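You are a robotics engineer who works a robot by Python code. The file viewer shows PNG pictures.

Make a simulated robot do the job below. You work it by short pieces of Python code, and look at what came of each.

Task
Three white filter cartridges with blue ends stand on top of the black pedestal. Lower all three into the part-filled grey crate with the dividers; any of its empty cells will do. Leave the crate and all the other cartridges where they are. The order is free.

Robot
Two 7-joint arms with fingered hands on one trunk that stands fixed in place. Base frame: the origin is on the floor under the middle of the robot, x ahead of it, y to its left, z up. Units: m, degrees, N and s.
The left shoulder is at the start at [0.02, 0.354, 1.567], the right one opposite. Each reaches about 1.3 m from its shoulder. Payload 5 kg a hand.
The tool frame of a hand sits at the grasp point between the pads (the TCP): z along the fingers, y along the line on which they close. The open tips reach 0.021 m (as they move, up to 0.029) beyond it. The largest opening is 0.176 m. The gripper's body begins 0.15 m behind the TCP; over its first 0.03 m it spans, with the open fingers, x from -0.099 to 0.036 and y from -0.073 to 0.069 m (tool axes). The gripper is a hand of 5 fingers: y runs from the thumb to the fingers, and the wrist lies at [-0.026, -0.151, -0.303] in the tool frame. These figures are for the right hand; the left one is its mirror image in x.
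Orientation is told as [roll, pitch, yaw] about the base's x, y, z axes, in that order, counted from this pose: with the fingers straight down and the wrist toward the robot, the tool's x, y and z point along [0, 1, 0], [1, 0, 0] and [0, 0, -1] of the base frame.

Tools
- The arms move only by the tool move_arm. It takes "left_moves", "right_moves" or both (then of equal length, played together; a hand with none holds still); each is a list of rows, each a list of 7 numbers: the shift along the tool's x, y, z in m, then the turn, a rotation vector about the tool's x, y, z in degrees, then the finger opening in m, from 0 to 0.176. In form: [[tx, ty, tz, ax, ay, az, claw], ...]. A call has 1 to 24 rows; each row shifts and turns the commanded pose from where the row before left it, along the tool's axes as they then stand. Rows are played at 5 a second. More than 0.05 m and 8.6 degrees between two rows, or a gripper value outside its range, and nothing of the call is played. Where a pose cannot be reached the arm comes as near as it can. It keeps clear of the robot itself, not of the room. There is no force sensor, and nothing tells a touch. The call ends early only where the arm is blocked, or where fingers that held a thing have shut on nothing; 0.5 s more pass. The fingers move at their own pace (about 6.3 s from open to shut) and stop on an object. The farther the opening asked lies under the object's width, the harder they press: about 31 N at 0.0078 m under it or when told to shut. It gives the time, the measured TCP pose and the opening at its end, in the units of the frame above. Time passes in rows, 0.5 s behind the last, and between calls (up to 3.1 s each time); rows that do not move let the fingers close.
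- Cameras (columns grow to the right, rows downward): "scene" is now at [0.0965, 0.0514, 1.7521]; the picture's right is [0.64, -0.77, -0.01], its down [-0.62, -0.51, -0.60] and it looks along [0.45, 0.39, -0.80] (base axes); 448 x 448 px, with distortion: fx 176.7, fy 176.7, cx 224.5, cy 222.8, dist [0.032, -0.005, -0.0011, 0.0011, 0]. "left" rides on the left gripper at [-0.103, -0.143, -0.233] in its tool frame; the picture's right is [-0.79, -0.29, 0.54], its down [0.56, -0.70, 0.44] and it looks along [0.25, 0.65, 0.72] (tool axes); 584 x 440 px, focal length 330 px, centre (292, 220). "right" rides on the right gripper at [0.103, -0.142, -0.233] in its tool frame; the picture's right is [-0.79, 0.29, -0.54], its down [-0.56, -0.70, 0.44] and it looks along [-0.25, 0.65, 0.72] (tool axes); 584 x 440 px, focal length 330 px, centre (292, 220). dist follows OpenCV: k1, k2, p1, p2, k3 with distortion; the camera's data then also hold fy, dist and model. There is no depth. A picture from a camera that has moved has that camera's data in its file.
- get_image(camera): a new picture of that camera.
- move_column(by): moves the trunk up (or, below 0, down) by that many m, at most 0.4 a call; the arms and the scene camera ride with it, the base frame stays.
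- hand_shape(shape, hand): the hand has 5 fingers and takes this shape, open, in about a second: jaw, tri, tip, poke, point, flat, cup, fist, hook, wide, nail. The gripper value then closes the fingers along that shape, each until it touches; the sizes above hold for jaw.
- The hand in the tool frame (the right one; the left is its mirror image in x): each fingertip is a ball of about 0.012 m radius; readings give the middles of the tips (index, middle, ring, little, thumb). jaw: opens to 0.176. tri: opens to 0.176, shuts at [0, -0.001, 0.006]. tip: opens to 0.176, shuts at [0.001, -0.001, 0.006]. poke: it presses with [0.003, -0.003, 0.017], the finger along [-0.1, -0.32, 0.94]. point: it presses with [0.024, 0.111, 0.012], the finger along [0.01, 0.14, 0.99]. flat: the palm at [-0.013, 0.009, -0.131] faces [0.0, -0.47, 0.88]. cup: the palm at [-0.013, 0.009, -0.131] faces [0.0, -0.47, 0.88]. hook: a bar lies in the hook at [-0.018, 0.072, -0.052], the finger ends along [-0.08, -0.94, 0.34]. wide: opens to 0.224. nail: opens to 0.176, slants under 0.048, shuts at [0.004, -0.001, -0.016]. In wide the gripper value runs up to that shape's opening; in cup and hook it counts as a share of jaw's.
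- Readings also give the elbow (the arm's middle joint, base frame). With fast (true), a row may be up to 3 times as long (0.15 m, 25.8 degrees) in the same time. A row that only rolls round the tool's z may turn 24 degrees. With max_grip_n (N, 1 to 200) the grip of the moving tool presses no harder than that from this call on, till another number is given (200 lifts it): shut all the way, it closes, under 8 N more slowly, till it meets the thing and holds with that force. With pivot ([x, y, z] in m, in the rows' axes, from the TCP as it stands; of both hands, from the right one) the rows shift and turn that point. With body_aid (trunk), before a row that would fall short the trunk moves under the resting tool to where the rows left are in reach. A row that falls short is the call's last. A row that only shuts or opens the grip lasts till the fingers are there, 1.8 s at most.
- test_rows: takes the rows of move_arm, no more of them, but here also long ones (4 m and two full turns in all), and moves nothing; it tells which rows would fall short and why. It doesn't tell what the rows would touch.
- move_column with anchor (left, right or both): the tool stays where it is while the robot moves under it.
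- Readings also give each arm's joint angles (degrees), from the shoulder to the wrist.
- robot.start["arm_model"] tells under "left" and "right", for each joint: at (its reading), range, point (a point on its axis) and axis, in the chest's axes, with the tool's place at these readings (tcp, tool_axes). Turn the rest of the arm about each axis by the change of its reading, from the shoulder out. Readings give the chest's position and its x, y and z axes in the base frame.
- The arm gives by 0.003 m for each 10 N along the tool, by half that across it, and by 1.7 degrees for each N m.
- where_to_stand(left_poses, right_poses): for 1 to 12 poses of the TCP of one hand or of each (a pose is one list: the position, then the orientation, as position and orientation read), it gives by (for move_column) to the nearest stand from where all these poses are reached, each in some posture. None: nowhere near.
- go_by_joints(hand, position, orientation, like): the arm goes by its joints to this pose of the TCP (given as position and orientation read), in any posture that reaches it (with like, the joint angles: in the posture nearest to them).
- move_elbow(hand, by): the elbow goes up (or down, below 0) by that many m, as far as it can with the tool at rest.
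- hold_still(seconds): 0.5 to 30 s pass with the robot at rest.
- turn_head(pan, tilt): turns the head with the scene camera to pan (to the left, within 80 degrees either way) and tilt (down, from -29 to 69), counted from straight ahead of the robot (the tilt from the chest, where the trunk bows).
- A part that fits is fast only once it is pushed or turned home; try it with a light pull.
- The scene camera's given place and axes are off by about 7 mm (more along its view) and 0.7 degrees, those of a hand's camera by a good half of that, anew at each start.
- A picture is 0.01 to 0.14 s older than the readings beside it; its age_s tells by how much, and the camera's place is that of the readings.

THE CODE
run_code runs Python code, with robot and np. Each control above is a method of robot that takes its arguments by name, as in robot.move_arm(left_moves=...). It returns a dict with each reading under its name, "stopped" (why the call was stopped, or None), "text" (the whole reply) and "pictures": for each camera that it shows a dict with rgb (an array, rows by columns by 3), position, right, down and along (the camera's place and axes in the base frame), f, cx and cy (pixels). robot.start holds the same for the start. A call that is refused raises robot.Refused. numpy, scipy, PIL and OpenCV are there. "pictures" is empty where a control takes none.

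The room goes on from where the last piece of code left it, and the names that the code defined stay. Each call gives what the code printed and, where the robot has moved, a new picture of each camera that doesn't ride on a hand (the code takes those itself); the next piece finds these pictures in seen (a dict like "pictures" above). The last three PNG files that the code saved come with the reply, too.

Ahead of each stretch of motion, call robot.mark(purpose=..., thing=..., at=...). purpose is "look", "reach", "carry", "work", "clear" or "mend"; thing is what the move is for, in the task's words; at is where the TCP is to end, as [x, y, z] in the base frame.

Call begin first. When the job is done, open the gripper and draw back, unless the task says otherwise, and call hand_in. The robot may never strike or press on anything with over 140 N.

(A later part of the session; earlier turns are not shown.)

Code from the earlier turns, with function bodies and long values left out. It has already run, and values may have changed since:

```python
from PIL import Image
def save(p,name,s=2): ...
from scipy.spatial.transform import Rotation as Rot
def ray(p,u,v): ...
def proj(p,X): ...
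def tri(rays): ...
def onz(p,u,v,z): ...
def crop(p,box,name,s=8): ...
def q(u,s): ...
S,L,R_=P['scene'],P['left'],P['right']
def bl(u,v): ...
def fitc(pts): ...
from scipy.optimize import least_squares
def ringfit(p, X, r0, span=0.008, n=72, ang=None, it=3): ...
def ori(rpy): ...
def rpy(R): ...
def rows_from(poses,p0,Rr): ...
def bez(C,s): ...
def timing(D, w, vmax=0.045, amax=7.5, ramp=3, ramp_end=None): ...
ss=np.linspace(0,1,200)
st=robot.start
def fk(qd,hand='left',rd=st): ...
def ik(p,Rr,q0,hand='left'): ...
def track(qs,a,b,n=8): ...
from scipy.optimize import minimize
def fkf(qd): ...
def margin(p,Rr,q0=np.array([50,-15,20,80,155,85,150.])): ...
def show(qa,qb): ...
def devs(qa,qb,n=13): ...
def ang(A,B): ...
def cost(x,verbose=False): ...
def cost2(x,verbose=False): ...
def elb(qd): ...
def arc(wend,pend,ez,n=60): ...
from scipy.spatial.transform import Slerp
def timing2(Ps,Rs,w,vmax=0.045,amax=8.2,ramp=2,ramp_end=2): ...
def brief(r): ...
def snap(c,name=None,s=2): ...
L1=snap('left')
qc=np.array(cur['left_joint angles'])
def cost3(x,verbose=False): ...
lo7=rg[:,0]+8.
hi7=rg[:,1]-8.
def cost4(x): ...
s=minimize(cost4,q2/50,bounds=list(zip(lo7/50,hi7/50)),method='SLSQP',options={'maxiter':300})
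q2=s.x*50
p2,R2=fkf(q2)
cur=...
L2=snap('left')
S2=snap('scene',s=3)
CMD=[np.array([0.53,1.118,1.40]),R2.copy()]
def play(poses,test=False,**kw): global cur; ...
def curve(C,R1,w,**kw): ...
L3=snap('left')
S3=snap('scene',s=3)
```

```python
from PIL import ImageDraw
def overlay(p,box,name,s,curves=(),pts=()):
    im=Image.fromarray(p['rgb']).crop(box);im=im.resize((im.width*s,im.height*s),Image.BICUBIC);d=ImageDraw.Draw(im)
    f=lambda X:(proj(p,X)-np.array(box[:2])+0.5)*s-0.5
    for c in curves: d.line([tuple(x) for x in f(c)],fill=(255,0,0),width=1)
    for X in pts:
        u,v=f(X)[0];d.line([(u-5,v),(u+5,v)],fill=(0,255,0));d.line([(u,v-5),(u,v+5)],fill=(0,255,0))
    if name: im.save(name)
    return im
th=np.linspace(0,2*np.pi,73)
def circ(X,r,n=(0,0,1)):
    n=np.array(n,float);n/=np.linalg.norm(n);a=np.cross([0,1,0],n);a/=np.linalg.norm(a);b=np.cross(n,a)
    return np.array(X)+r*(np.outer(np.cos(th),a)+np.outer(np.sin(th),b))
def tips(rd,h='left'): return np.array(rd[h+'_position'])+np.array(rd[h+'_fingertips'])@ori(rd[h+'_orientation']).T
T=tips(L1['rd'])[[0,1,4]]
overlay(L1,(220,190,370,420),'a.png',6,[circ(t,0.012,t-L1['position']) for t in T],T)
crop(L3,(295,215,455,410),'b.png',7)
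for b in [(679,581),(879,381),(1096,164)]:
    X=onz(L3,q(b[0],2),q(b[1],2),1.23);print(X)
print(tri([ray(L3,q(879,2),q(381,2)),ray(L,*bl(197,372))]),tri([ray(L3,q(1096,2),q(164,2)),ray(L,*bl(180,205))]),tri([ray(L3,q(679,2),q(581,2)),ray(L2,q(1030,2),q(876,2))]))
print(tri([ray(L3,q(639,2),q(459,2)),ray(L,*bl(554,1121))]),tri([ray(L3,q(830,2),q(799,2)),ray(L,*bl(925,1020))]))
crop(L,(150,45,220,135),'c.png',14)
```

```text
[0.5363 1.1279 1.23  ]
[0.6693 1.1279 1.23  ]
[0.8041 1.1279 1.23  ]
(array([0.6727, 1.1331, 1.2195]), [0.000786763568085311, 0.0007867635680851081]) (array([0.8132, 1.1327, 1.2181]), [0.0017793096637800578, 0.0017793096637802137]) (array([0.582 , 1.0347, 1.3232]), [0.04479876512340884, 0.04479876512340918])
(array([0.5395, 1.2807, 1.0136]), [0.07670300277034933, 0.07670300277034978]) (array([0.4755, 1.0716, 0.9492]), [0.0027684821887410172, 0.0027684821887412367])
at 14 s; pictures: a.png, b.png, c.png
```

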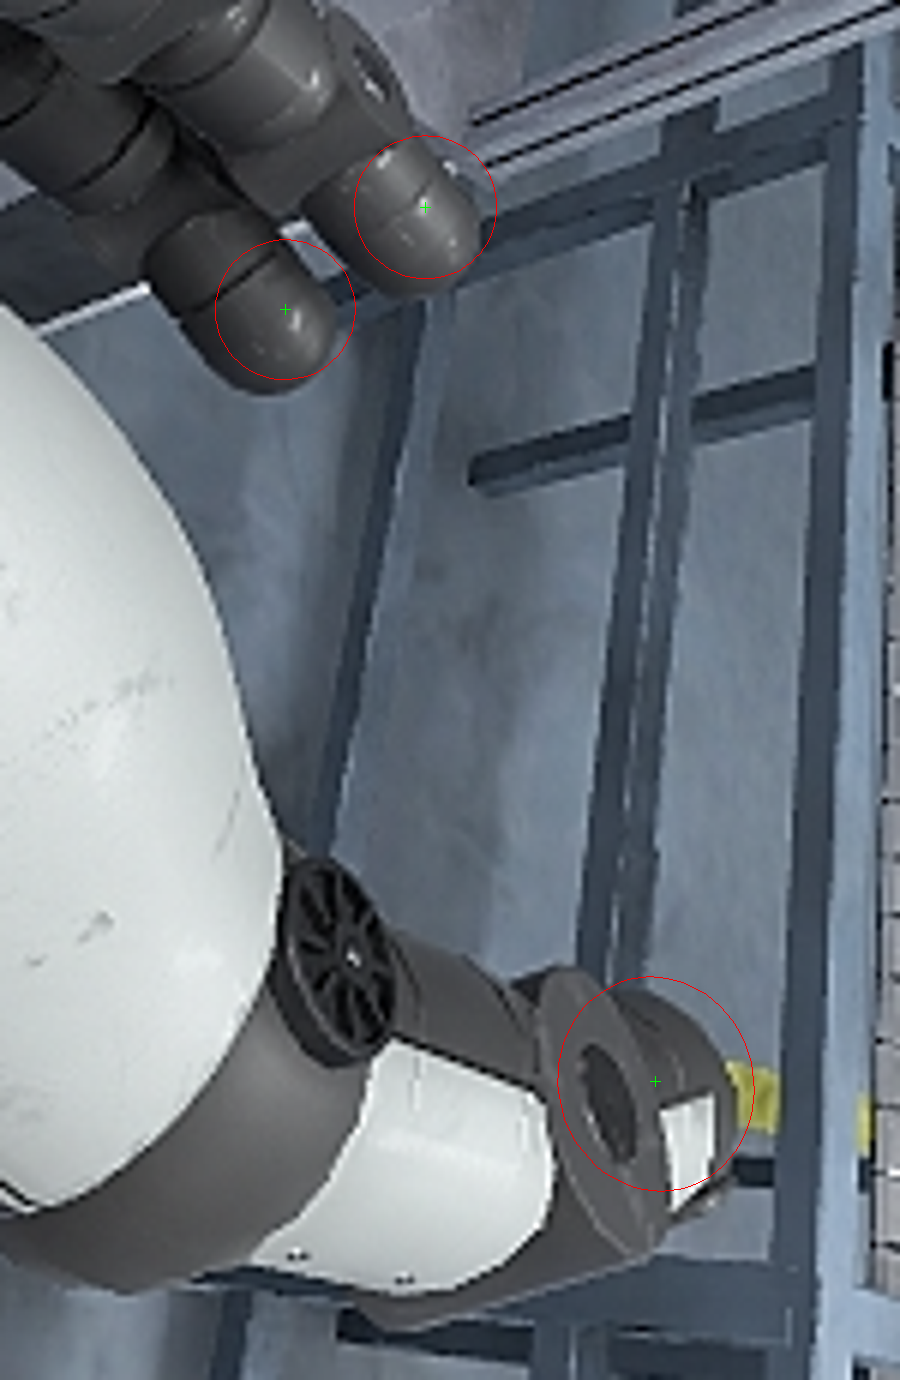

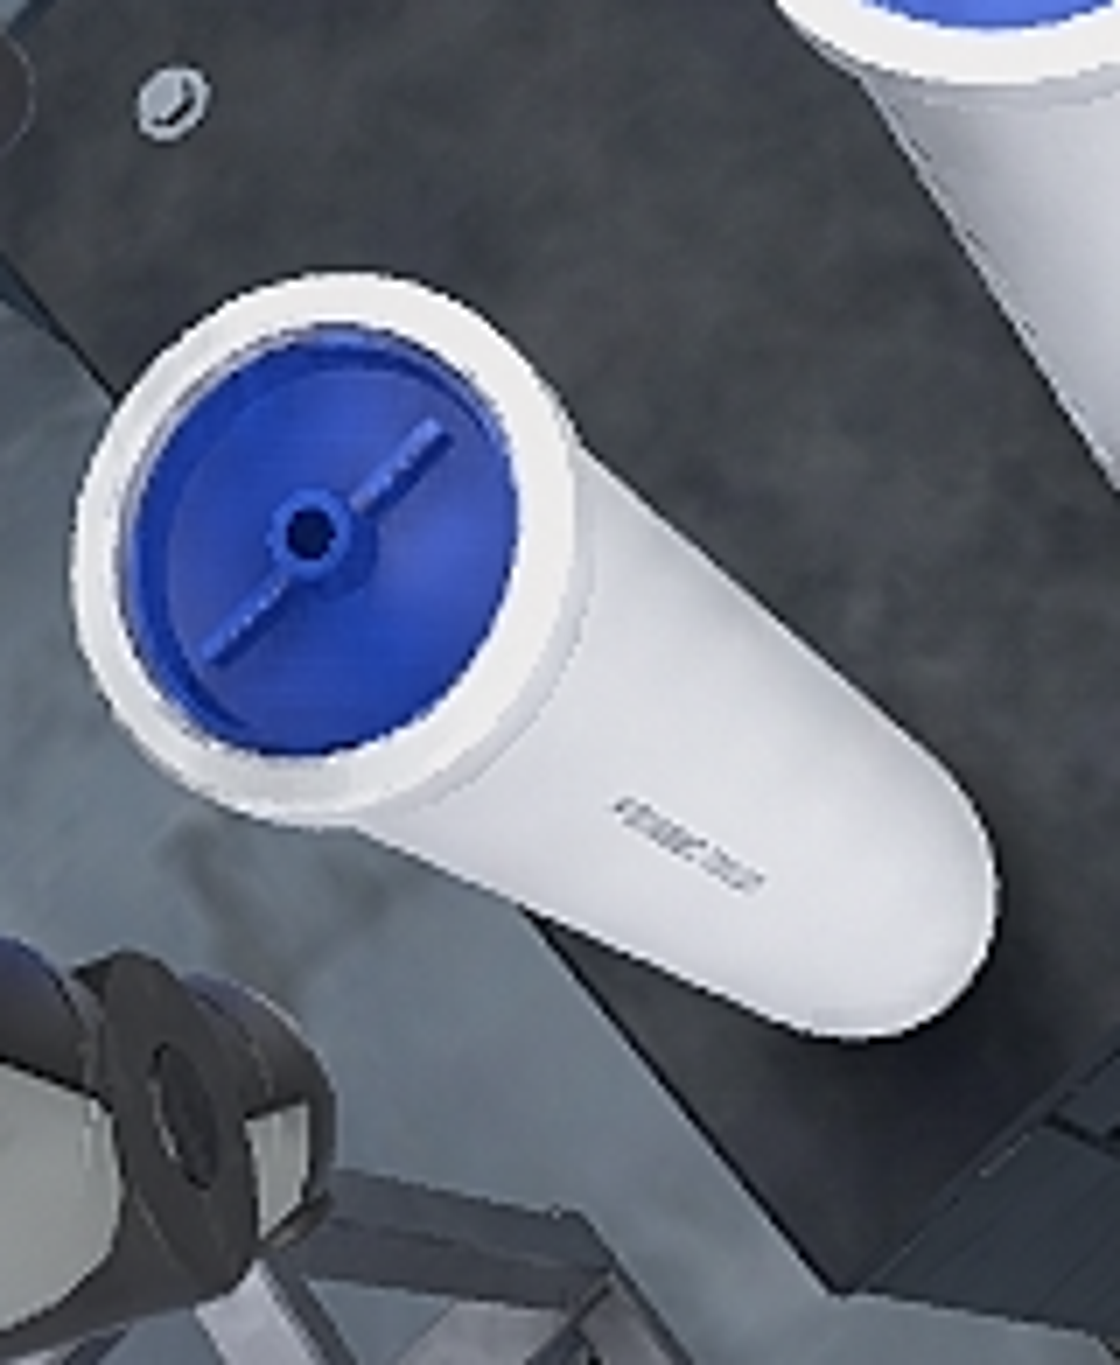

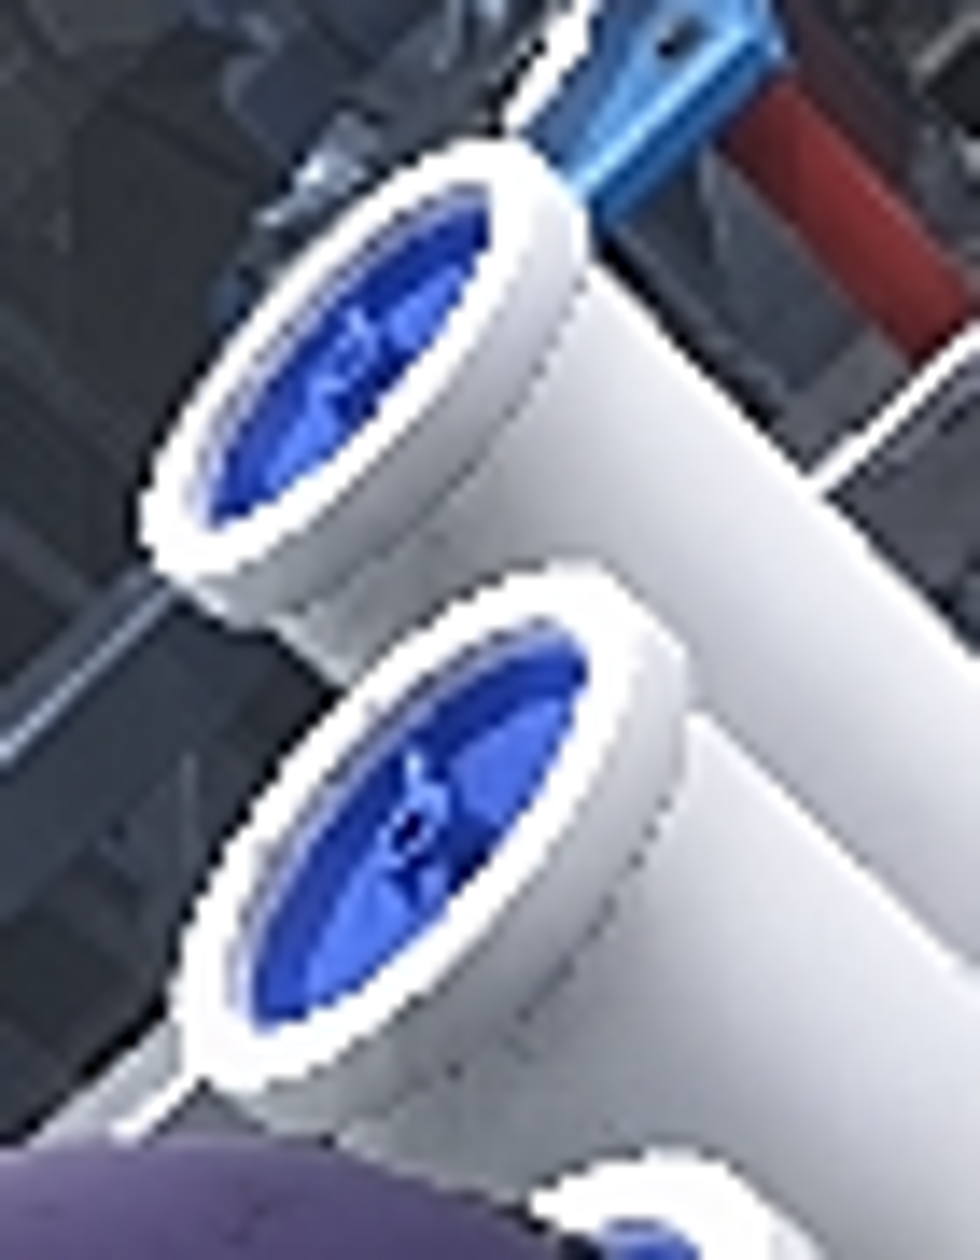

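```python
S['cam']='scene';L['cam']='left';R_['cam']='right'
for p in (S,L,R_): p['rd']=st
CAL={c:np.zeros(6) for c in ('scene','left','right')}
def corr(p,cal=None,ex=None):
    c=(cal or CAL)[p['cam']].copy()
    if ex is not None: c=c+ex
    M=np.stack([p['right'],p['down'],p['along']],1);M2=M@Rot.from_rotvec(c[3:]).as_matrix()
    o=dict(p);o['position']=np.array(p['position'])+M@c[:3];o['right'],o['down'],o['along']=M2.T;return o
V={'S':S,'L':L,'R':R_,'L1':L1,'L2':L2,'L3':L3,'S3':S3,'S2':S2}
h=lambda u,v:(q(u,2),q(v,2));t3=lambda u,v:(q(u,3),q(v,3))
OB={'A':{'L3':(295+q(311,7),215+q(535,7)),'S3':t3(385,407)},
'B':{'L3':h(879,381),'L':(150+q(407,14),45+q(830,14)),'L2':h(1030,876),'S3':t3(446,379)},
'C':{'L3':h(1096,164),'L':(150+q(345,14),45+q(358,14)),'S3':t3(498,356)},
'boll':{'L2':h(680,607),'L3':h(157,192),'S2':t3(66,197)},
'post':{'L2':h(568,636),'L3':h(263,127),'S2':t3(70,260)},
'scr1':{'L2':h(677,796),'L3':h(467,254)},'scr2':{'L2':h(630,815),'L3':h(433,291)},
'pl':{'L':h(847,597),'L1':h(207,277)},'plb':{'L':h(938,613),'L1':h(199,232)},
'ly1':{'L1':h(786,724),'L2':h(444,851)},
'r1':{'S':t3(687,455),'L':h(619,66)},'r4':{'S':t3(656,410),'L':h(493,131)},
'pc':{'L3':(295+q(840,7),215+q(1295,7)),'L':bl(925,1020)}}
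for nm,a,b in [('c00',(809,574),(235,229)),('c20',(765,619),(93,335)),('c12',(860,634),(341,386)),('c03',(917,629),(454,380)),('c13',(901,655),(419,438)),('c32',(815,689),(219,535)),('cf0',(987,659),(557,445)),('cf1',(966,689),(526,508)),('cf2',(947,721),(492,584)),('cf3',(928,757),(455,669)),('cg0',(1034,682),(618,488)),('cg1',(1017,716),(595,554)),('cg2',(1000,749),(570,626))]:
    OB[nm]={'S':t3(*a),'R':h(*b)}
FIX=[('L1',tips(L1['rd'])[0],(220+q(411,6),190+q(228,6)),1.0),('L1',tips(L1['rd'])[1],(220+q(268,6),190+q(327,6)),1.0),('L1',tips(L1['rd'])[4],(220+q(633,6),190+q(1105,6)),2.5)]
def bundle(verbose=True):
    names=list(OB);vn=list(V)
    X0=np.array([tri([ray(corr(V[v]),*uv) for v,uv in OB[n].items()])[0] for n in names])
    def un(x):
        cal={c:x[6*i:6*i+6] for i,c in enumerate(CAL)};ex=x[18:18+6*len(vn)].reshape(-1,6);X=x[18+6*len(vn):].reshape(-1,3)
        return cal,ex,dict(zip(names,X))
    def f(x,rep=False):
        cal,ex,X=un(x);W={v:corr(V[v],cal,ex[i]) for i,v in enumerate(vn)};r=[]
        for v in vn:
            ns=[n for n in names if v in OB[n]]
            if not ns: continue
            e=proj(W[v],[X[n] for n in ns])-np.array([OB[n][v] for n in ns]);r+=list(e.ravel()/(0.4 if v[0]=='S' else 0.5))
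            if rep: print(v,'rms',np.sqrt((e**2).mean()).round(2),[(n,k.round(1)) for n,k in zip(ns,e) if abs(k).max()>1.2])
        for v,Xf,uv,sg in FIX:
            e=proj(corr(V[v],cal),Xf)[0]-uv;r+=list(e/sg)
            if rep: print('fix',v,e.round(1))
        r=list(np.sign(r)*np.sqrt(2*4*(np.sqrt(1+np.square(r)/4)-1)))
        for c in cal: r+=list(cal[c]/(np.array([.004,.004,.007,.008,.008,.008])*(1 if c=='scene' else .6)))
        r+=list((ex/np.array([.0005]*3+[.001]*3)).ravel())
        for grp in (['A','B','C'],[n for n in names if n[0]=='c'],[n for n in names if n[0]=='g']):
            if grp: z=np.array([X[n][2] for n in grp]);r+=list((z-z.mean())/.0005)
        return np.array(r)
    s=least_squares(f,np.r_[np.concatenate(list(CAL.values())),np.zeros(6*len(vn)),X0.ravel()],x_scale=0.01)
    cal,ex,X=un(s.x);f(s.x,verbose);sd=un(np.sqrt(np.diag(np.linalg.inv(s.jac.T@s.jac))))[2]
    for c in cal: CAL[c]=cal[c].copy();print(c,(cal[c][:3]*1000).round(1),np.degrees(cal[c][3:]).round(2))
    return X,sd,{v:corr(V[v],cal,ex[i]) for i,v in enumerate(vn)}
X,sd,W=bundle()
for n in X: print(n,X[n],sd[n])
T=tips(st,'right')[[0,1,2,4]]
overlay(corr(R_),(200,170,380,440),'a.png',5,[circ(t,0.012,t-R_['position']) for t in T],T)
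```

```text
S rms 0.16 []
L rms 0.46 [('pc', array([-1.5,  0.6]))]
R rms 0.08 []
L1 rms 0.32 []
L2 rms 27.88 [('boll', array([-96.6,  -0.1]))]
L3 rms 0.43 [('boll', array([ 0.2, -1.3]))]
S3 rms 0.24 []
S2 rms 6.9 [('boll', array([ 0.1, 13.7])), ('post', array([-0. , -1.2]))]
fix L1 [-0.5 -1. ]
fix L1 [ 0.2 -0.6]
fix L1 [-0.9 -1.8]
scene [-0.5  1.1  4.3] [-0.1   0.9   0.32]
left [ 3.9 -3.5 -2.5] [-0.17 -0.15  0.05]
right [-0.8  0.5  0.2] [-0.06 -0.23 -0.18]
A [0.5382 1.1317 1.2188] [0.001  0.0012 0.0014]
B [0.6774 1.132  1.2188] [0.0012 0.0012 0.0012]
C [0.8173 1.1319 1.2189] [0.0022 0.0013 0.0014]
boll [0.3839 1.9139 1.3586] [0.0027 0.0118 0.0022]
post [0.4739 2.6377 1.1696] [0.0033 0.0297 0.0063]
scr1 [0.5829 2.0509 0.935 ] [0.0022 0.0207 0.0097]
scr2 [0.4937 2.0619 0.9293] [0.0026 0.0211 0.0097]
pl [0.1823 0.957  1.2365] [0.0008 0.0009 0.0017]
plb [0.1645 0.9398 1.2459] [0.0009 0.0009 0.0017]
ly1 [0.1549 2.127  0.9583] [0.0063 0.0258 0.0113]
r1 [1.1238 0.8457 0.948 ] [0.0065 0.0023 0.0038]
r4 [1.2509 1.0614 0.9463] [0.0085 0.003  0.0044]
pc [0.4779 1.0707 0.9466] [0.0012 0.0012 0.0025]
c00 [0.9965 0.3835 0.8932] [0.0103 0.0045 0.01  ]
c20 [0.8157 0.3863 0.8932] [0.0076 0.0043 0.01  ]
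c12 [0.9082 0.2094 0.8932] [0.0089 0.0032 0.01  ]
c03 [0.9968 0.1216 0.8932] [0.0102 0.0035 0.01  ]
c13 [0.9077 0.1188 0.8932] [0.0089 0.0034 0.01  ]
c32 [0.7238 0.2097 0.8932] [0.0062 0.003  0.01  ]
cf0 [ 1.0055 -0.0183  0.8932] [0.0104 0.0048 0.01  ]
cf1 [ 0.9078 -0.0152  0.8932] [0.0089 0.0046 0.01  ]
cf2 [ 0.8121 -0.0157  0.8933] [0.0075 0.0044 0.01  ]
cf3 [ 0.7228 -0.0174  0.8932] [0.0063 0.0043 0.01  ]
cg0 [ 1.0048 -0.1096  0.8933] [0.0104 0.0059 0.01  ]
cg1 [ 0.9071 -0.1097  0.8932] [0.0089 0.0057 0.01  ]
cg2 [ 0.8172 -0.1097  0.8932] [0.0076 0.0056 0.01  ]
at 14 s; pictures: a.png
```

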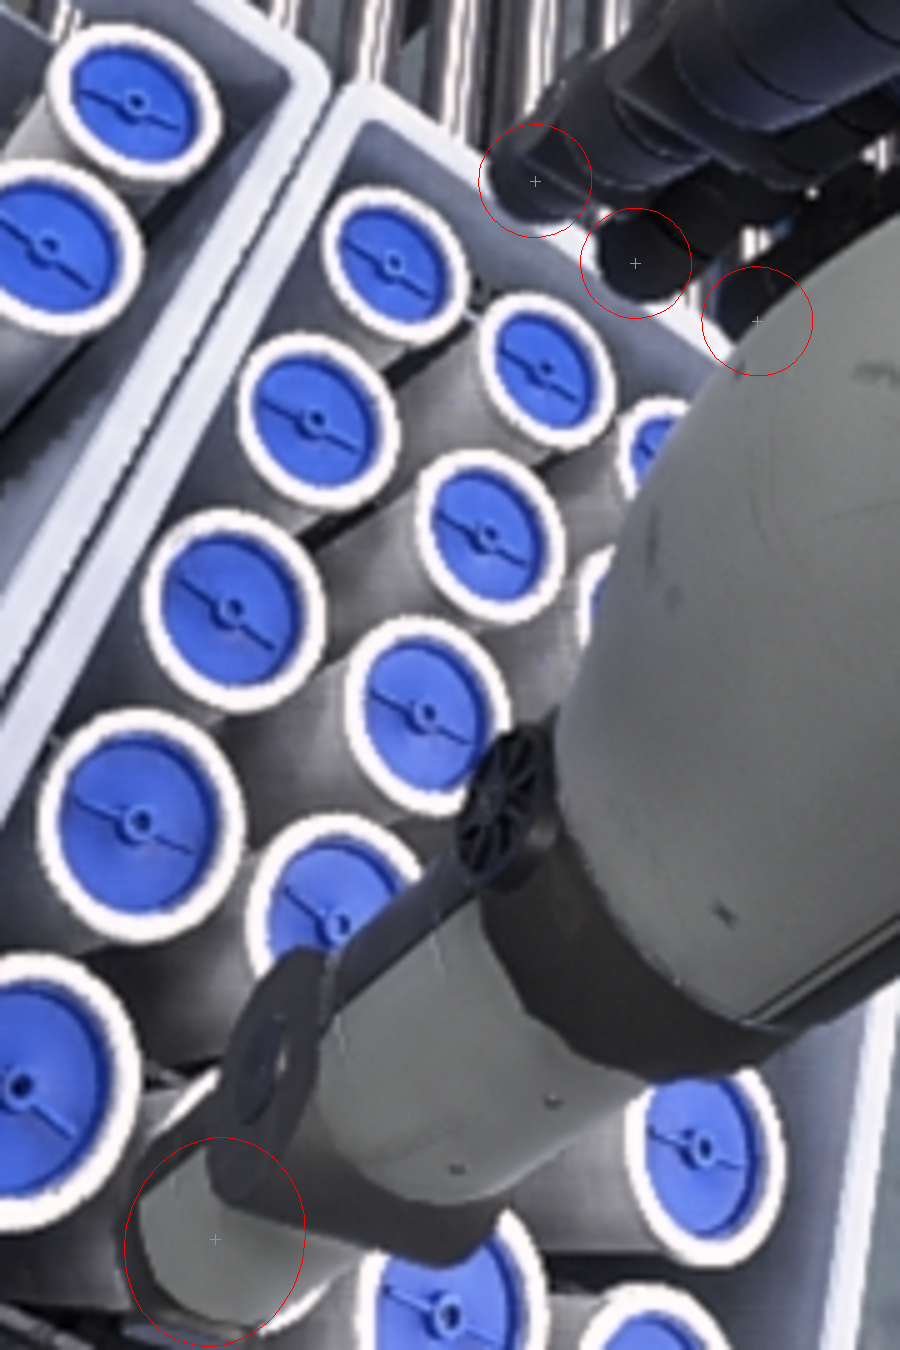

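```python
del OB['boll']
X,sd,W=bundle()
for n in ['A','B','C','pc','c00','c32']: print(n,X[n],sd[n])
def model(Xt,n=(0,0,1),Ln=0.275,rf=0.0395,rb=0.036):
    Xt=np.array(Xt,float);n=np.array(n,float)
    return [circ(Xt,rf,n),circ(Xt-0.014*n,rf,n),circ(Xt-0.1*n,rb,n),circ(Xt-0.2*n,rb,n),circ(Xt-Ln*n,rb,n)]
cs=sum([model(X[n]+[0,0,0.001]) for n in 'ABC'],[])
overlay(W['L3'],(295,140,520,410),'a.png',5,cs,[X[n] for n in 'ABC'])
overlay(W['L'],(150,45,340,260),'b.png',6,cs,[X[n] for n in 'ABC'])
```

```text
S rms 0.16 []
L rms 0.44 [('pc', array([-1.5,  0.6]))]
R rms 0.09 []
L1 rms 0.29 []
L2 rms 0.28 []
L3 rms 0.28 []
S3 rms 0.2 []
S2 rms 0.1 []
fix L1 [-0.4 -1.3]
fix L1 [ 0.3 -0.9]
fix L1 [-0.6 -1.9]
scene [ 0.7  0.5 -0.1] [-0.2   0.79  0.48]
left [ 3.3 -3.2 -2. ] [-0.16 -0.08 -0.03]
right [-0.7  0.9  0.8] [-0.14 -0.23 -0.15]
A [0.5379 1.1318 1.2187] [0.001  0.0012 0.0014]
B [0.6772 1.1323 1.2186] [0.0012 0.0012 0.0012]
C [0.8174 1.1325 1.2187] [0.0022 0.0013 0.0014]
pc [0.4782 1.0708 0.9461] [0.0012 0.0012 0.0025]
c00 [0.9999 0.3841 0.888 ] [0.0104 0.0045 0.01  ]
c32 [0.7251 0.2094 0.888 ] [0.0062 0.003  0.01  ]
at 14 s; pictures: a.png, b.png
```

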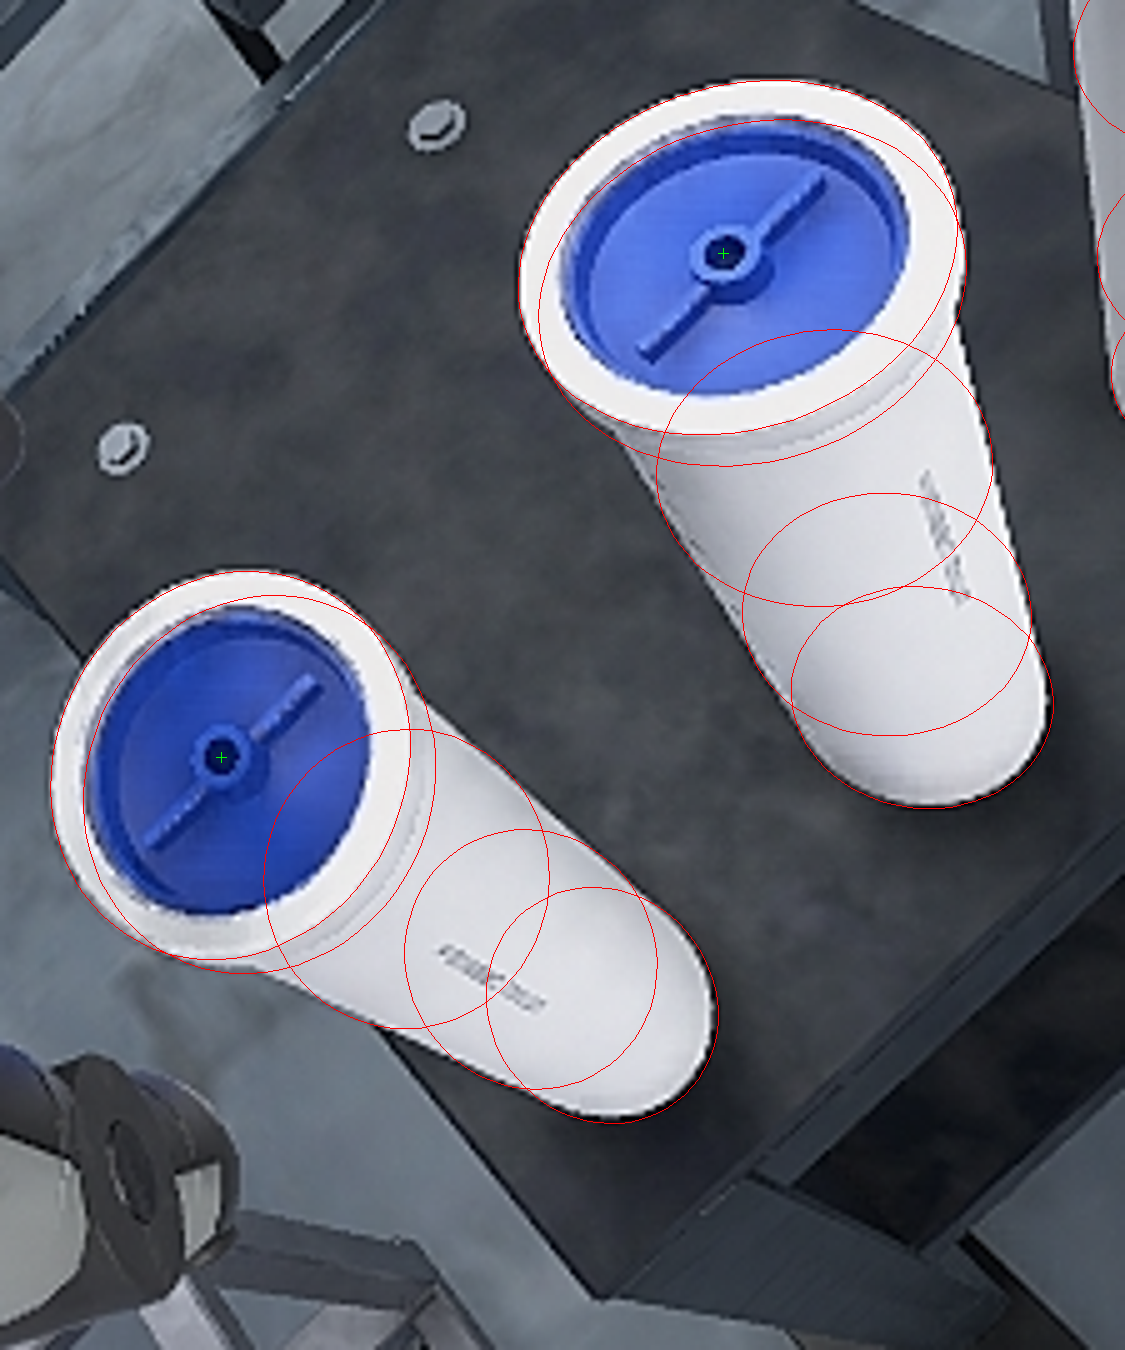

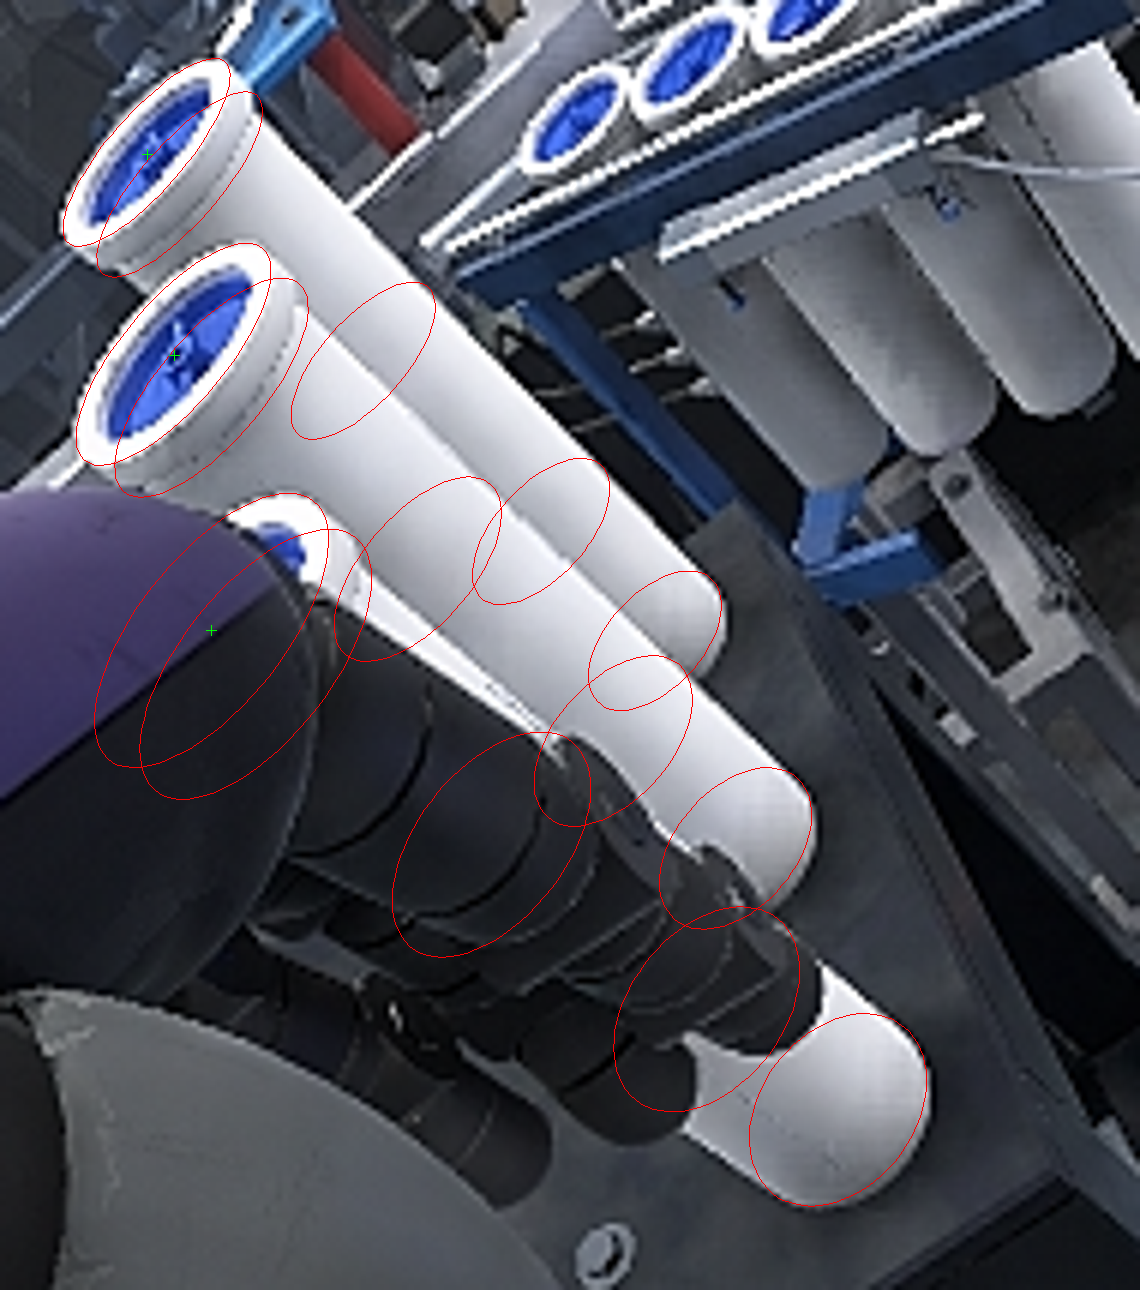

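```python
PA,PB,PC=[X[n][:2].copy() for n in 'ABC']
for pc,yg,cell,yaw in [(PA,75,(.817,.208),-70),(PB,60,(.817,.298),0),(PC,60,(.91,.298),45),(PC,60,(.724,.298),45)]:
    poses=[((*pc,1.278),ori([0,0,yg]),.1),((*pc,1.198),ori([0,0,yg]),.1),((*pc,1.26),ori([0,0,yg]),.07),((pc[0],.98,1.26),ori([0,0,yg-10]),.07),((*cell,1.21),ori([0,0,yaw]),.07),((*cell,1.05),ori([0,0,yaw]),.07),((*cell,.87),ori([0,0,yaw]),.07)]
    print(cell,yaw);play(poses,test=True)
```

```text
(0.817, 0.208) -70
7 every row is in reach
(0.817, 0.298) 0
7 every row is in reach
(0.91, 0.298) 45
7 left hand would fall short: row 5, 6, 7 (row 5: the arm would meet the robot's body; short by 0.221 m and 1.0 degrees; another posture of the arm reaches the last pose; with body_aid the robot looks for a place from which the rows are in reach)
(0.724, 0.298) 45
7 left hand would fall short: row 5, 6, 7 (row 5: the arm would meet the robot's body; short by 0.284 m and 2.0 degrees; another posture of the arm reaches the last pose; with body_aid the robot looks for a place from which the rows are in reach)
at 14 s; pictures: scene
```

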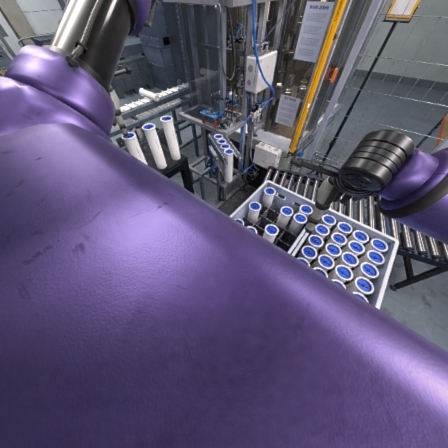

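```python
cx=[1.0,.908,.816,.724,.632,.540];cy=[.386,.297,.208,.119]
occ0=[(0,0),(2,0),(1,2),(0,3),(1,3),(3,2),(4,1),(4,0)]
def clear(c,yaw,occ):
    Rr=ori([0,0,yaw])[:2,:2];o=np.array([cx[c[0]],cy[c[1]]]);m=1
    for (x,y,r) in [(-.0155,.046,.0115),(.0155,.046,.0115),(-.0155,.06,.0115),(.0155,.06,.0115),(0,.05*-1,.015),(0,-.066,.015)]:
        f=o+Rr@[x,y]
        m=min(m,*[np.hypot(f[0]-cx[k[0]],f[1]-cy[k[1]])-.0395-r for k in occ],1.058-f[0]-r,f[0]-.482-r,.44-f[1]-r,f[1]-.066-r)
    return m
for name,occ in [('now',occ0),('22+11',occ0+[(2,2),(1,1)]),('22+21',occ0+[(2,2),(2,1)])]:
    print(name)
    for c in [(i,j) for i in range(6) for j in range(4) if (i,j) not in occ]:
        b=max((clear(c,y,occ),y) for y in range(-120,21,5))
        if b[0]>0: print('  ',c,round(b[0]*1000),b[1])
for cell,yaw,ym in [((.91,.298),45,0),((.91,.298),35,0),((.724,.119),0,0),((.724,.119),-10,-10),((.724,.298),-35,0),((.91,.298),-35,0),((.54,.208),-90,-30),((1.0,.298),-55,0)]:
    pc=PC;yg=45
    poses=[((*pc,1.278),ori([0,0,yg]),.1),((*pc,1.198),ori([0,0,yg]),.1),((*pc,1.26),ori([0,0,yg]),.07),((.88,.6,1.22),ori([0,0,ym]),.07),((*cell,1.2),ori([0,0,min(ym,yaw)]),.07),((*cell,1.07),ori([0,0,yaw]),.07),((*cell,.87),ori([0,0,yaw]),.07)]
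    print(cell,yaw);play(poses,test=True)
```

```text
now
   (1, 1) 32 -5
   (2, 1) 32 5
   (2, 2) 34 -95
   (3, 1) 2 -40
   (3, 3) 30 5
   (4, 2) 3 -50
   (4, 3) 26 0
   (5, 1) 34 -85
   (5, 2) 35 -85
22+11
   (3, 1) 2 -40
   (3, 3) 26 0
   (4, 2) 3 -50
   (4, 3) 26 0
   (5, 1) 34 -85
   (5, 2) 35 -85
22+21
   (1, 1) 2 -40
   (3, 3) 26 0
   (4, 2) 3 -50
   (4, 3) 26 0
   (5, 1) 34 -85
   (5, 2) 35 -85
(0.91, 0.298) 45
7 left hand would fall short: row 2 (row 2: the arm is stretched; short by 0.01 m and 0.0 degrees; another posture of the arm reaches the last pose; with body_aid the robot looks for a place from which the rows are in reach)
(0.91, 0.298) 35
7 left hand would fall short: row 2 (row 2: the arm is stretched; short by 0.01 m and 0.0 degrees; another posture of the arm reaches the last pose; with body_aid the robot looks for a place from which the rows are in reach)
(0.724, 0.119) 0
7 left hand would fall short: row 2, 5 (row 2: the arm is stretched; short by 0.01 m and 0.0 degrees; another posture of the arm reaches the last pose; with body_aid the robot looks for a place from which the rows are in reach)
(0.724, 0.119) -10
7 left hand would fall short: row 2 (row 2: the arm is stretched; short by 0.01 m and 0.0 degrees; another posture of the arm reaches the last pose; with body_aid the robot looks for a place from which the rows are in reach)
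(0.724, 0.298) -35
7 left hand would fall short: row 2 (row 2: the arm is stretched; short by 0.01 m and 0.0 degrees; another posture of the arm reaches the last pose; with body_aid the robot looks for a place from which the rows are in reach)
(0.91, 0.298) -35
7 left hand would fall short: row 2 (row 2: the arm is stretched; short by 0.01 m and 0.0 degrees; another posture of the arm reaches the last pose; with body_aid the robot looks for a place from which the rows are in reach)
(0.54, 0.208) -90
7 left hand would fall short: row 2 (row 2: the arm is stretched; short by 0.01 m and 0.0 degrees; another posture of the arm reaches the last pose; with body_aid the robot looks for a place from which the rows are in reach)
(1.0, 0.298) -55
7 left hand would fall short: row 2, 7 (row 2: the arm is stretched; short by 0.01 m and 0.0 degrees; the last pose is in reach with the trunk moved by -0.1 m; with body_aid the robot looks for a place from which the rows are in reach)
at 14 s; pictures: scene
```

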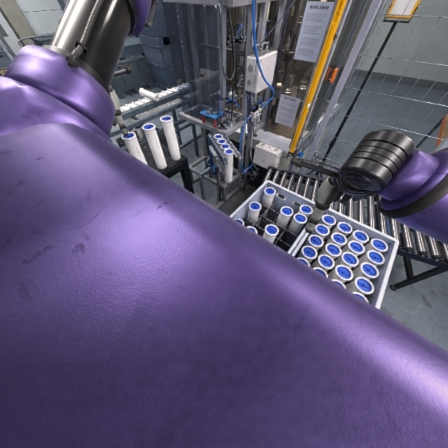

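```python
ZG=1.198
Rg=ori([0,0,75]);g=np.r_[PA,ZG]-0.001*Rg[:,1]
robot.mark(purpose='reach',thing='first filter cartridge on the pedestal',at=g.tolist())
poses=curve([g+[0,0,.072],g+[0,0,.06],g+[0,0,.04],g],Rg,0.1,vmax=0.02,ramp=1,ramp_end=2)
poses+=[(g,Rg,0.05),(g,Rg,0.05)]
play(poses)
L4=snap('left')
overlay(corr(L4),(220,170,480,420),'a.png',5,model(np.r_[PA,1.22]),[X['A']])
```

```text
9 rows; cmd [0.5377 1.1309 1.198 ] [ 0.  0. 75.]
stopped None t 18.6
left_position [0.5374, 1.131, 1.1972]
left_orientation [0.1, -0.3, 75.3]
left_gripper_width 0.0589
left_fingertips [[-0.0162, 0.0405, 0.0069], [0.015, 0.0418, 0.0072], [0.044, -0.008, -0.1144], [0.0653, -0.0097, -0.1227], [-0.0011, -0.0457, 0.0054]]
left_joint angles [113.5, 23.7, 117.6, 82.3, -94.9, -25.1, -36.6]
left_elbow [0.4363, 0.5854, 1.7278]
right_position [0.6615, 0.0494, 1.2343]
chest position [0.0232, 0.0017, 1.5676]
["left joints allow a turn about the tool's z of: [100.0, -80.0]"]
at 19 s; pictures: scene, left.png, a.png
```

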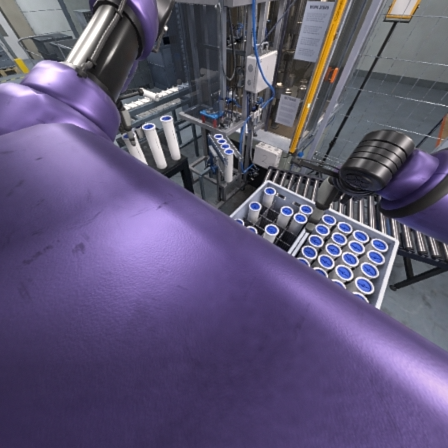

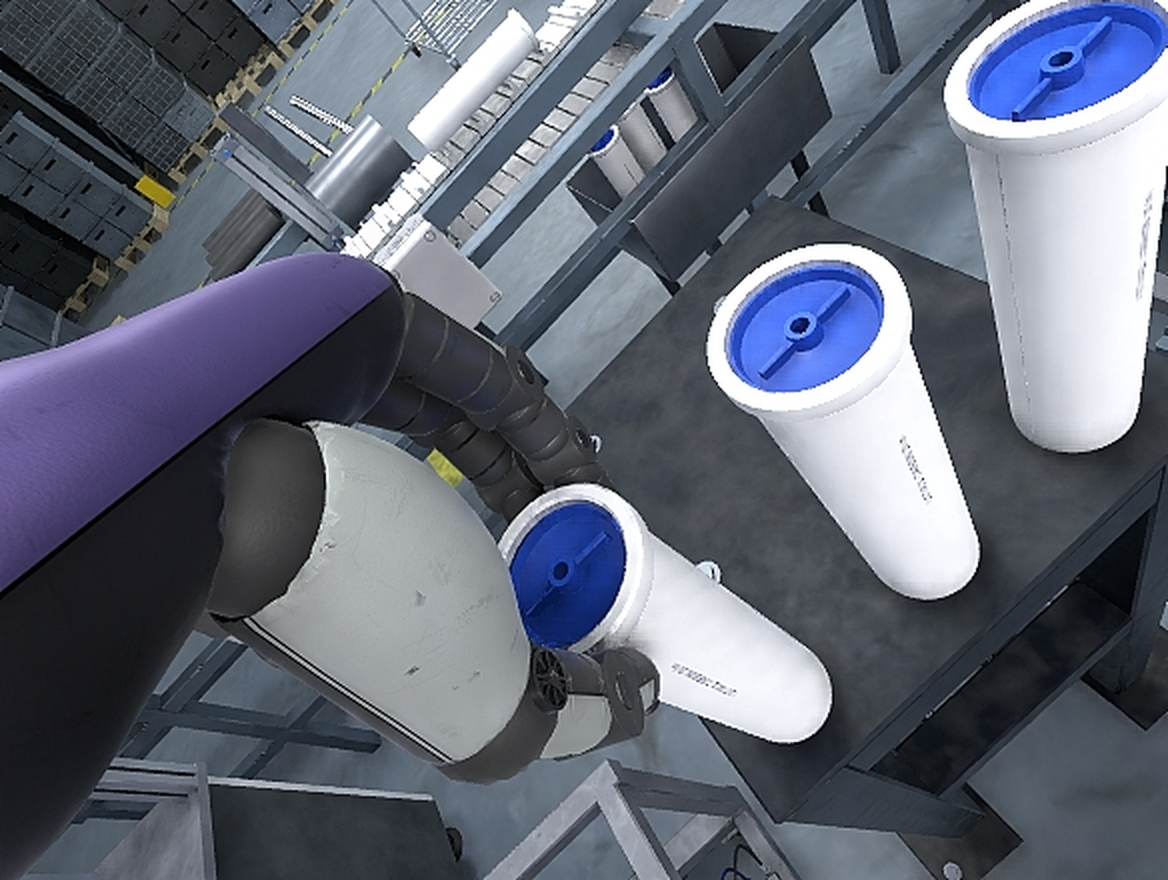

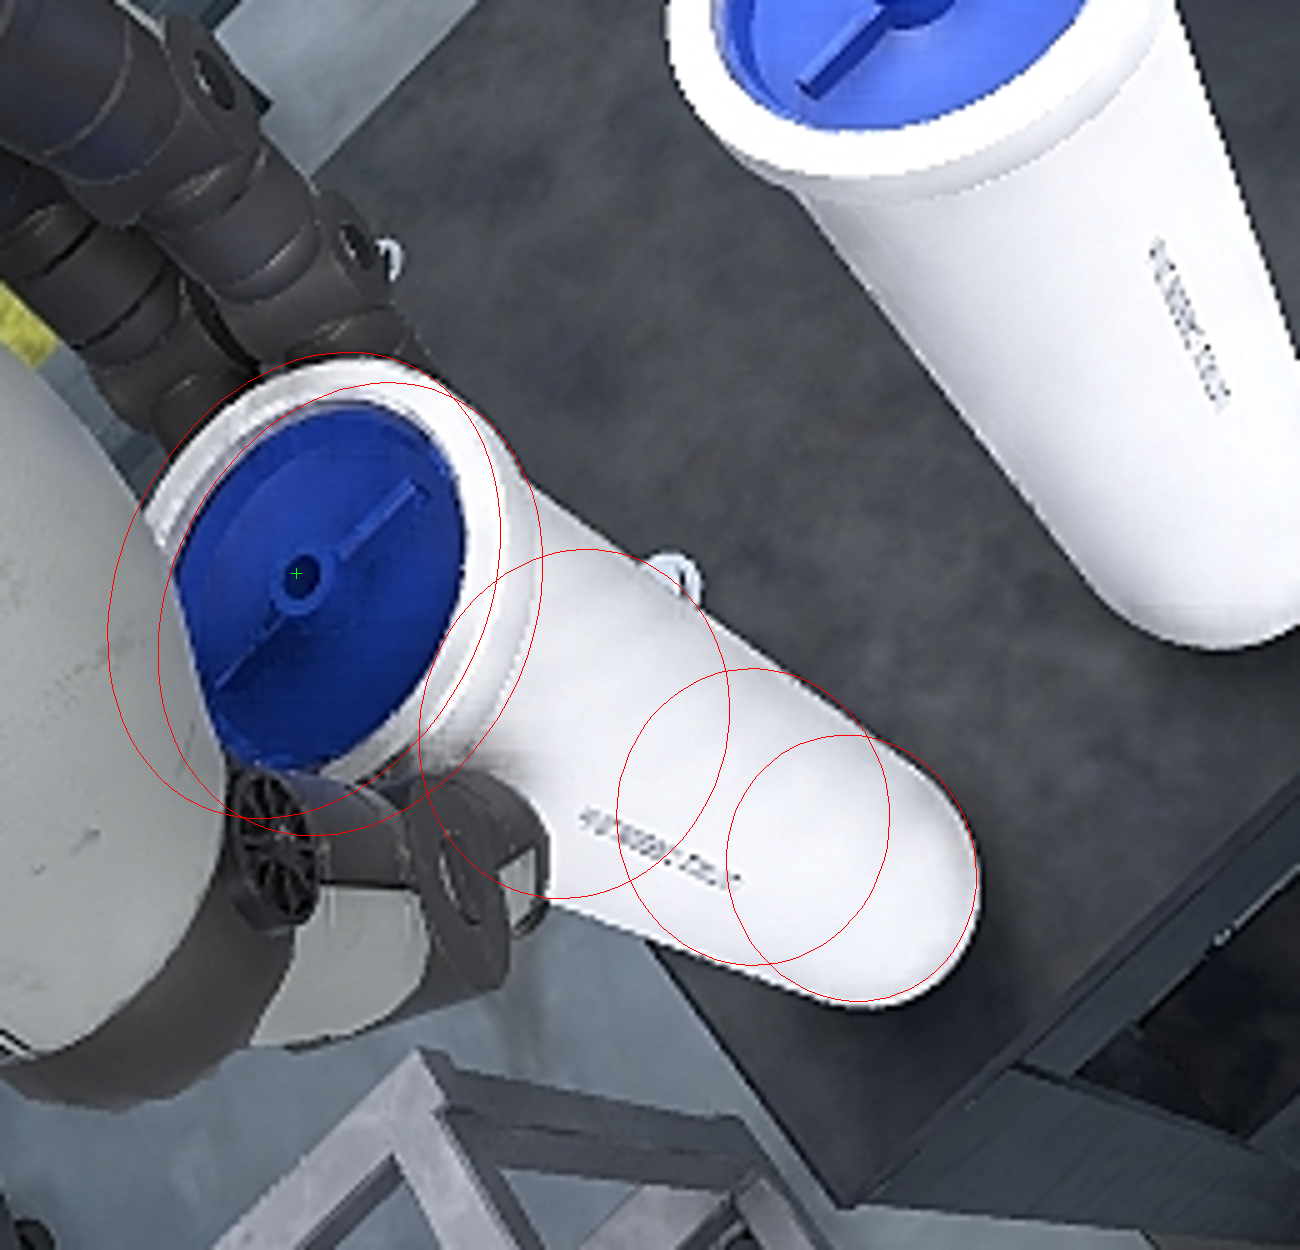

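```python
def sm(x): x=np.clip(x,0,1);return x*x*(3-2*x)
def ycurve(C,y1,w,a=0.0,b=1.0,**kw):
    Ps=bez([CMD[0],*C],ss);l=np.r_[0,np.cumsum(np.linalg.norm(np.diff(Ps,axis=0),axis=1))];u=np.clip((l/l[-1]-a)/(b-a),0,1)
    e0=rpy(CMD[1]);e1=np.array([0,0,y1]) if np.isscalar(y1) else np.array(y1)
    return timing2(Ps,[ori(e0+(e1-e0)*k) for k in u],w,**kw)
tgt=np.array([.82,.21,1.215])
poses=ycurve([(.538,1.131,1.30),(.545,1.06,1.27),(.76,.78,1.26),(.81,.33,1.24),tgt],-75,0.045,a=0.04,vmax=0.0495,amax=8.4)
for p,Rr,w in poses: print(p.round(3),rpy(Rr).round(0)[2],'toB',np.linalg.norm(p[:2]-PB).round(3),'torail',np.hypot(p[0]-.44,p[1]-.78).round(2))
play(poses,test=True)
```

```text
[0.538 1.13  1.214] 75.0 toB 0.139 torail 0.36
[0.542 1.118 1.243] 74.0 toB 0.136 torail 0.35
[0.559 1.078 1.262] 66.0 toB 0.13 torail 0.32
[0.579 1.035 1.267] 59.0 toB 0.138 torail 0.29
[0.599 0.991 1.267] 51.0 toB 0.161 torail 0.26
[0.619 0.947 1.267] 44.0 toB 0.194 torail 0.24
[0.637 0.903 1.265] 37.0 toB 0.233 torail 0.23
[0.656 0.859 1.264] 29.0 toB 0.275 torail 0.23
[0.673 0.814 1.261] 22.0 toB 0.319 torail 0.24
[0.69  0.769 1.259] 14.0 toB 0.364 torail 0.25
[0.706 0.723 1.257] 7.0 toB 0.41 torail 0.27
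[0.721 0.678 1.254] -1.0 toB 0.457 torail 0.3
[0.735 0.632 1.251] -8.0 toB 0.504 torail 0.33
[0.748 0.586 1.249] -15.0 toB 0.551 torail 0.36
[0.761 0.539 1.246] -23.0 toB 0.599 torail 0.4
[0.773 0.493 1.243] -30.0 toB 0.647 torail 0.44
[0.783 0.446 1.239] -38.0 toB 0.694 torail 0.48
[0.793 0.399 1.236] -45.0 toB 0.742 torail 0.52
[0.802 0.352 1.232] -53.0 toB 0.79 torail 0.56
[0.809 0.305 1.228] -60.0 toB 0.838 torail 0.6
[0.815 0.257 1.222] -68.0 toB 0.886 torail 0.64
[0.819 0.226 1.218] -73.0 toB 0.918 torail 0.67
[0.82  0.21  1.215] -75.0 toB 0.933 torail 0.69
23 every row is in reach
at 19 s; pictures: scene
```

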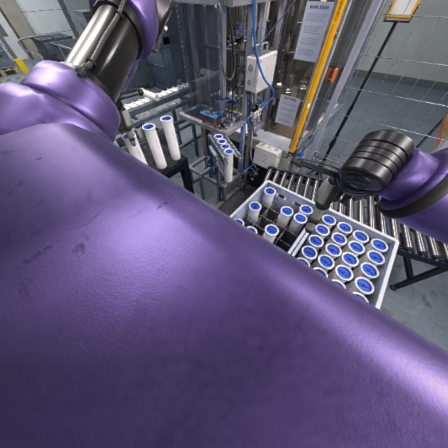

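```python
robot.mark(purpose='carry',thing='first filter cartridge into an empty cell of the grey crate',at=[.82,.21,.87])
play(poses)
L5=snap('left');R5=snap('right');S5=snap('scene',s=3)
```

```text
23 rows; cmd [0.82  0.21  1.215] [  0.   0. -75.]
stopped None t 28.7
left_position [0.8186, 0.2089, 1.2151]
left_orientation [-0.2, 0.5, -75.0]
left_gripper_width 0.0593
left_fingertips [[-0.0162, 0.0405, 0.0069], [0.0144, 0.0406, 0.0062], [0.0438, -0.008, -0.1152], [0.0653, -0.0097, -0.1227], [-0.0025, -0.0449, 0.0057]]
left_joint angles [49.7, 13.9, -16.7, 83.5, 58.2, -102.8, -43.4]
left_elbow [0.4149, 0.465, 1.2787]
right_position [0.6616, 0.0493, 1.2344]
chest position [0.0234, 0.0014, 1.5673]
["left joints allow a turn about the tool's z of: [80.0, -120.0]"]
at 29 s; pictures: scene, left.png, right.png, scene.png
```

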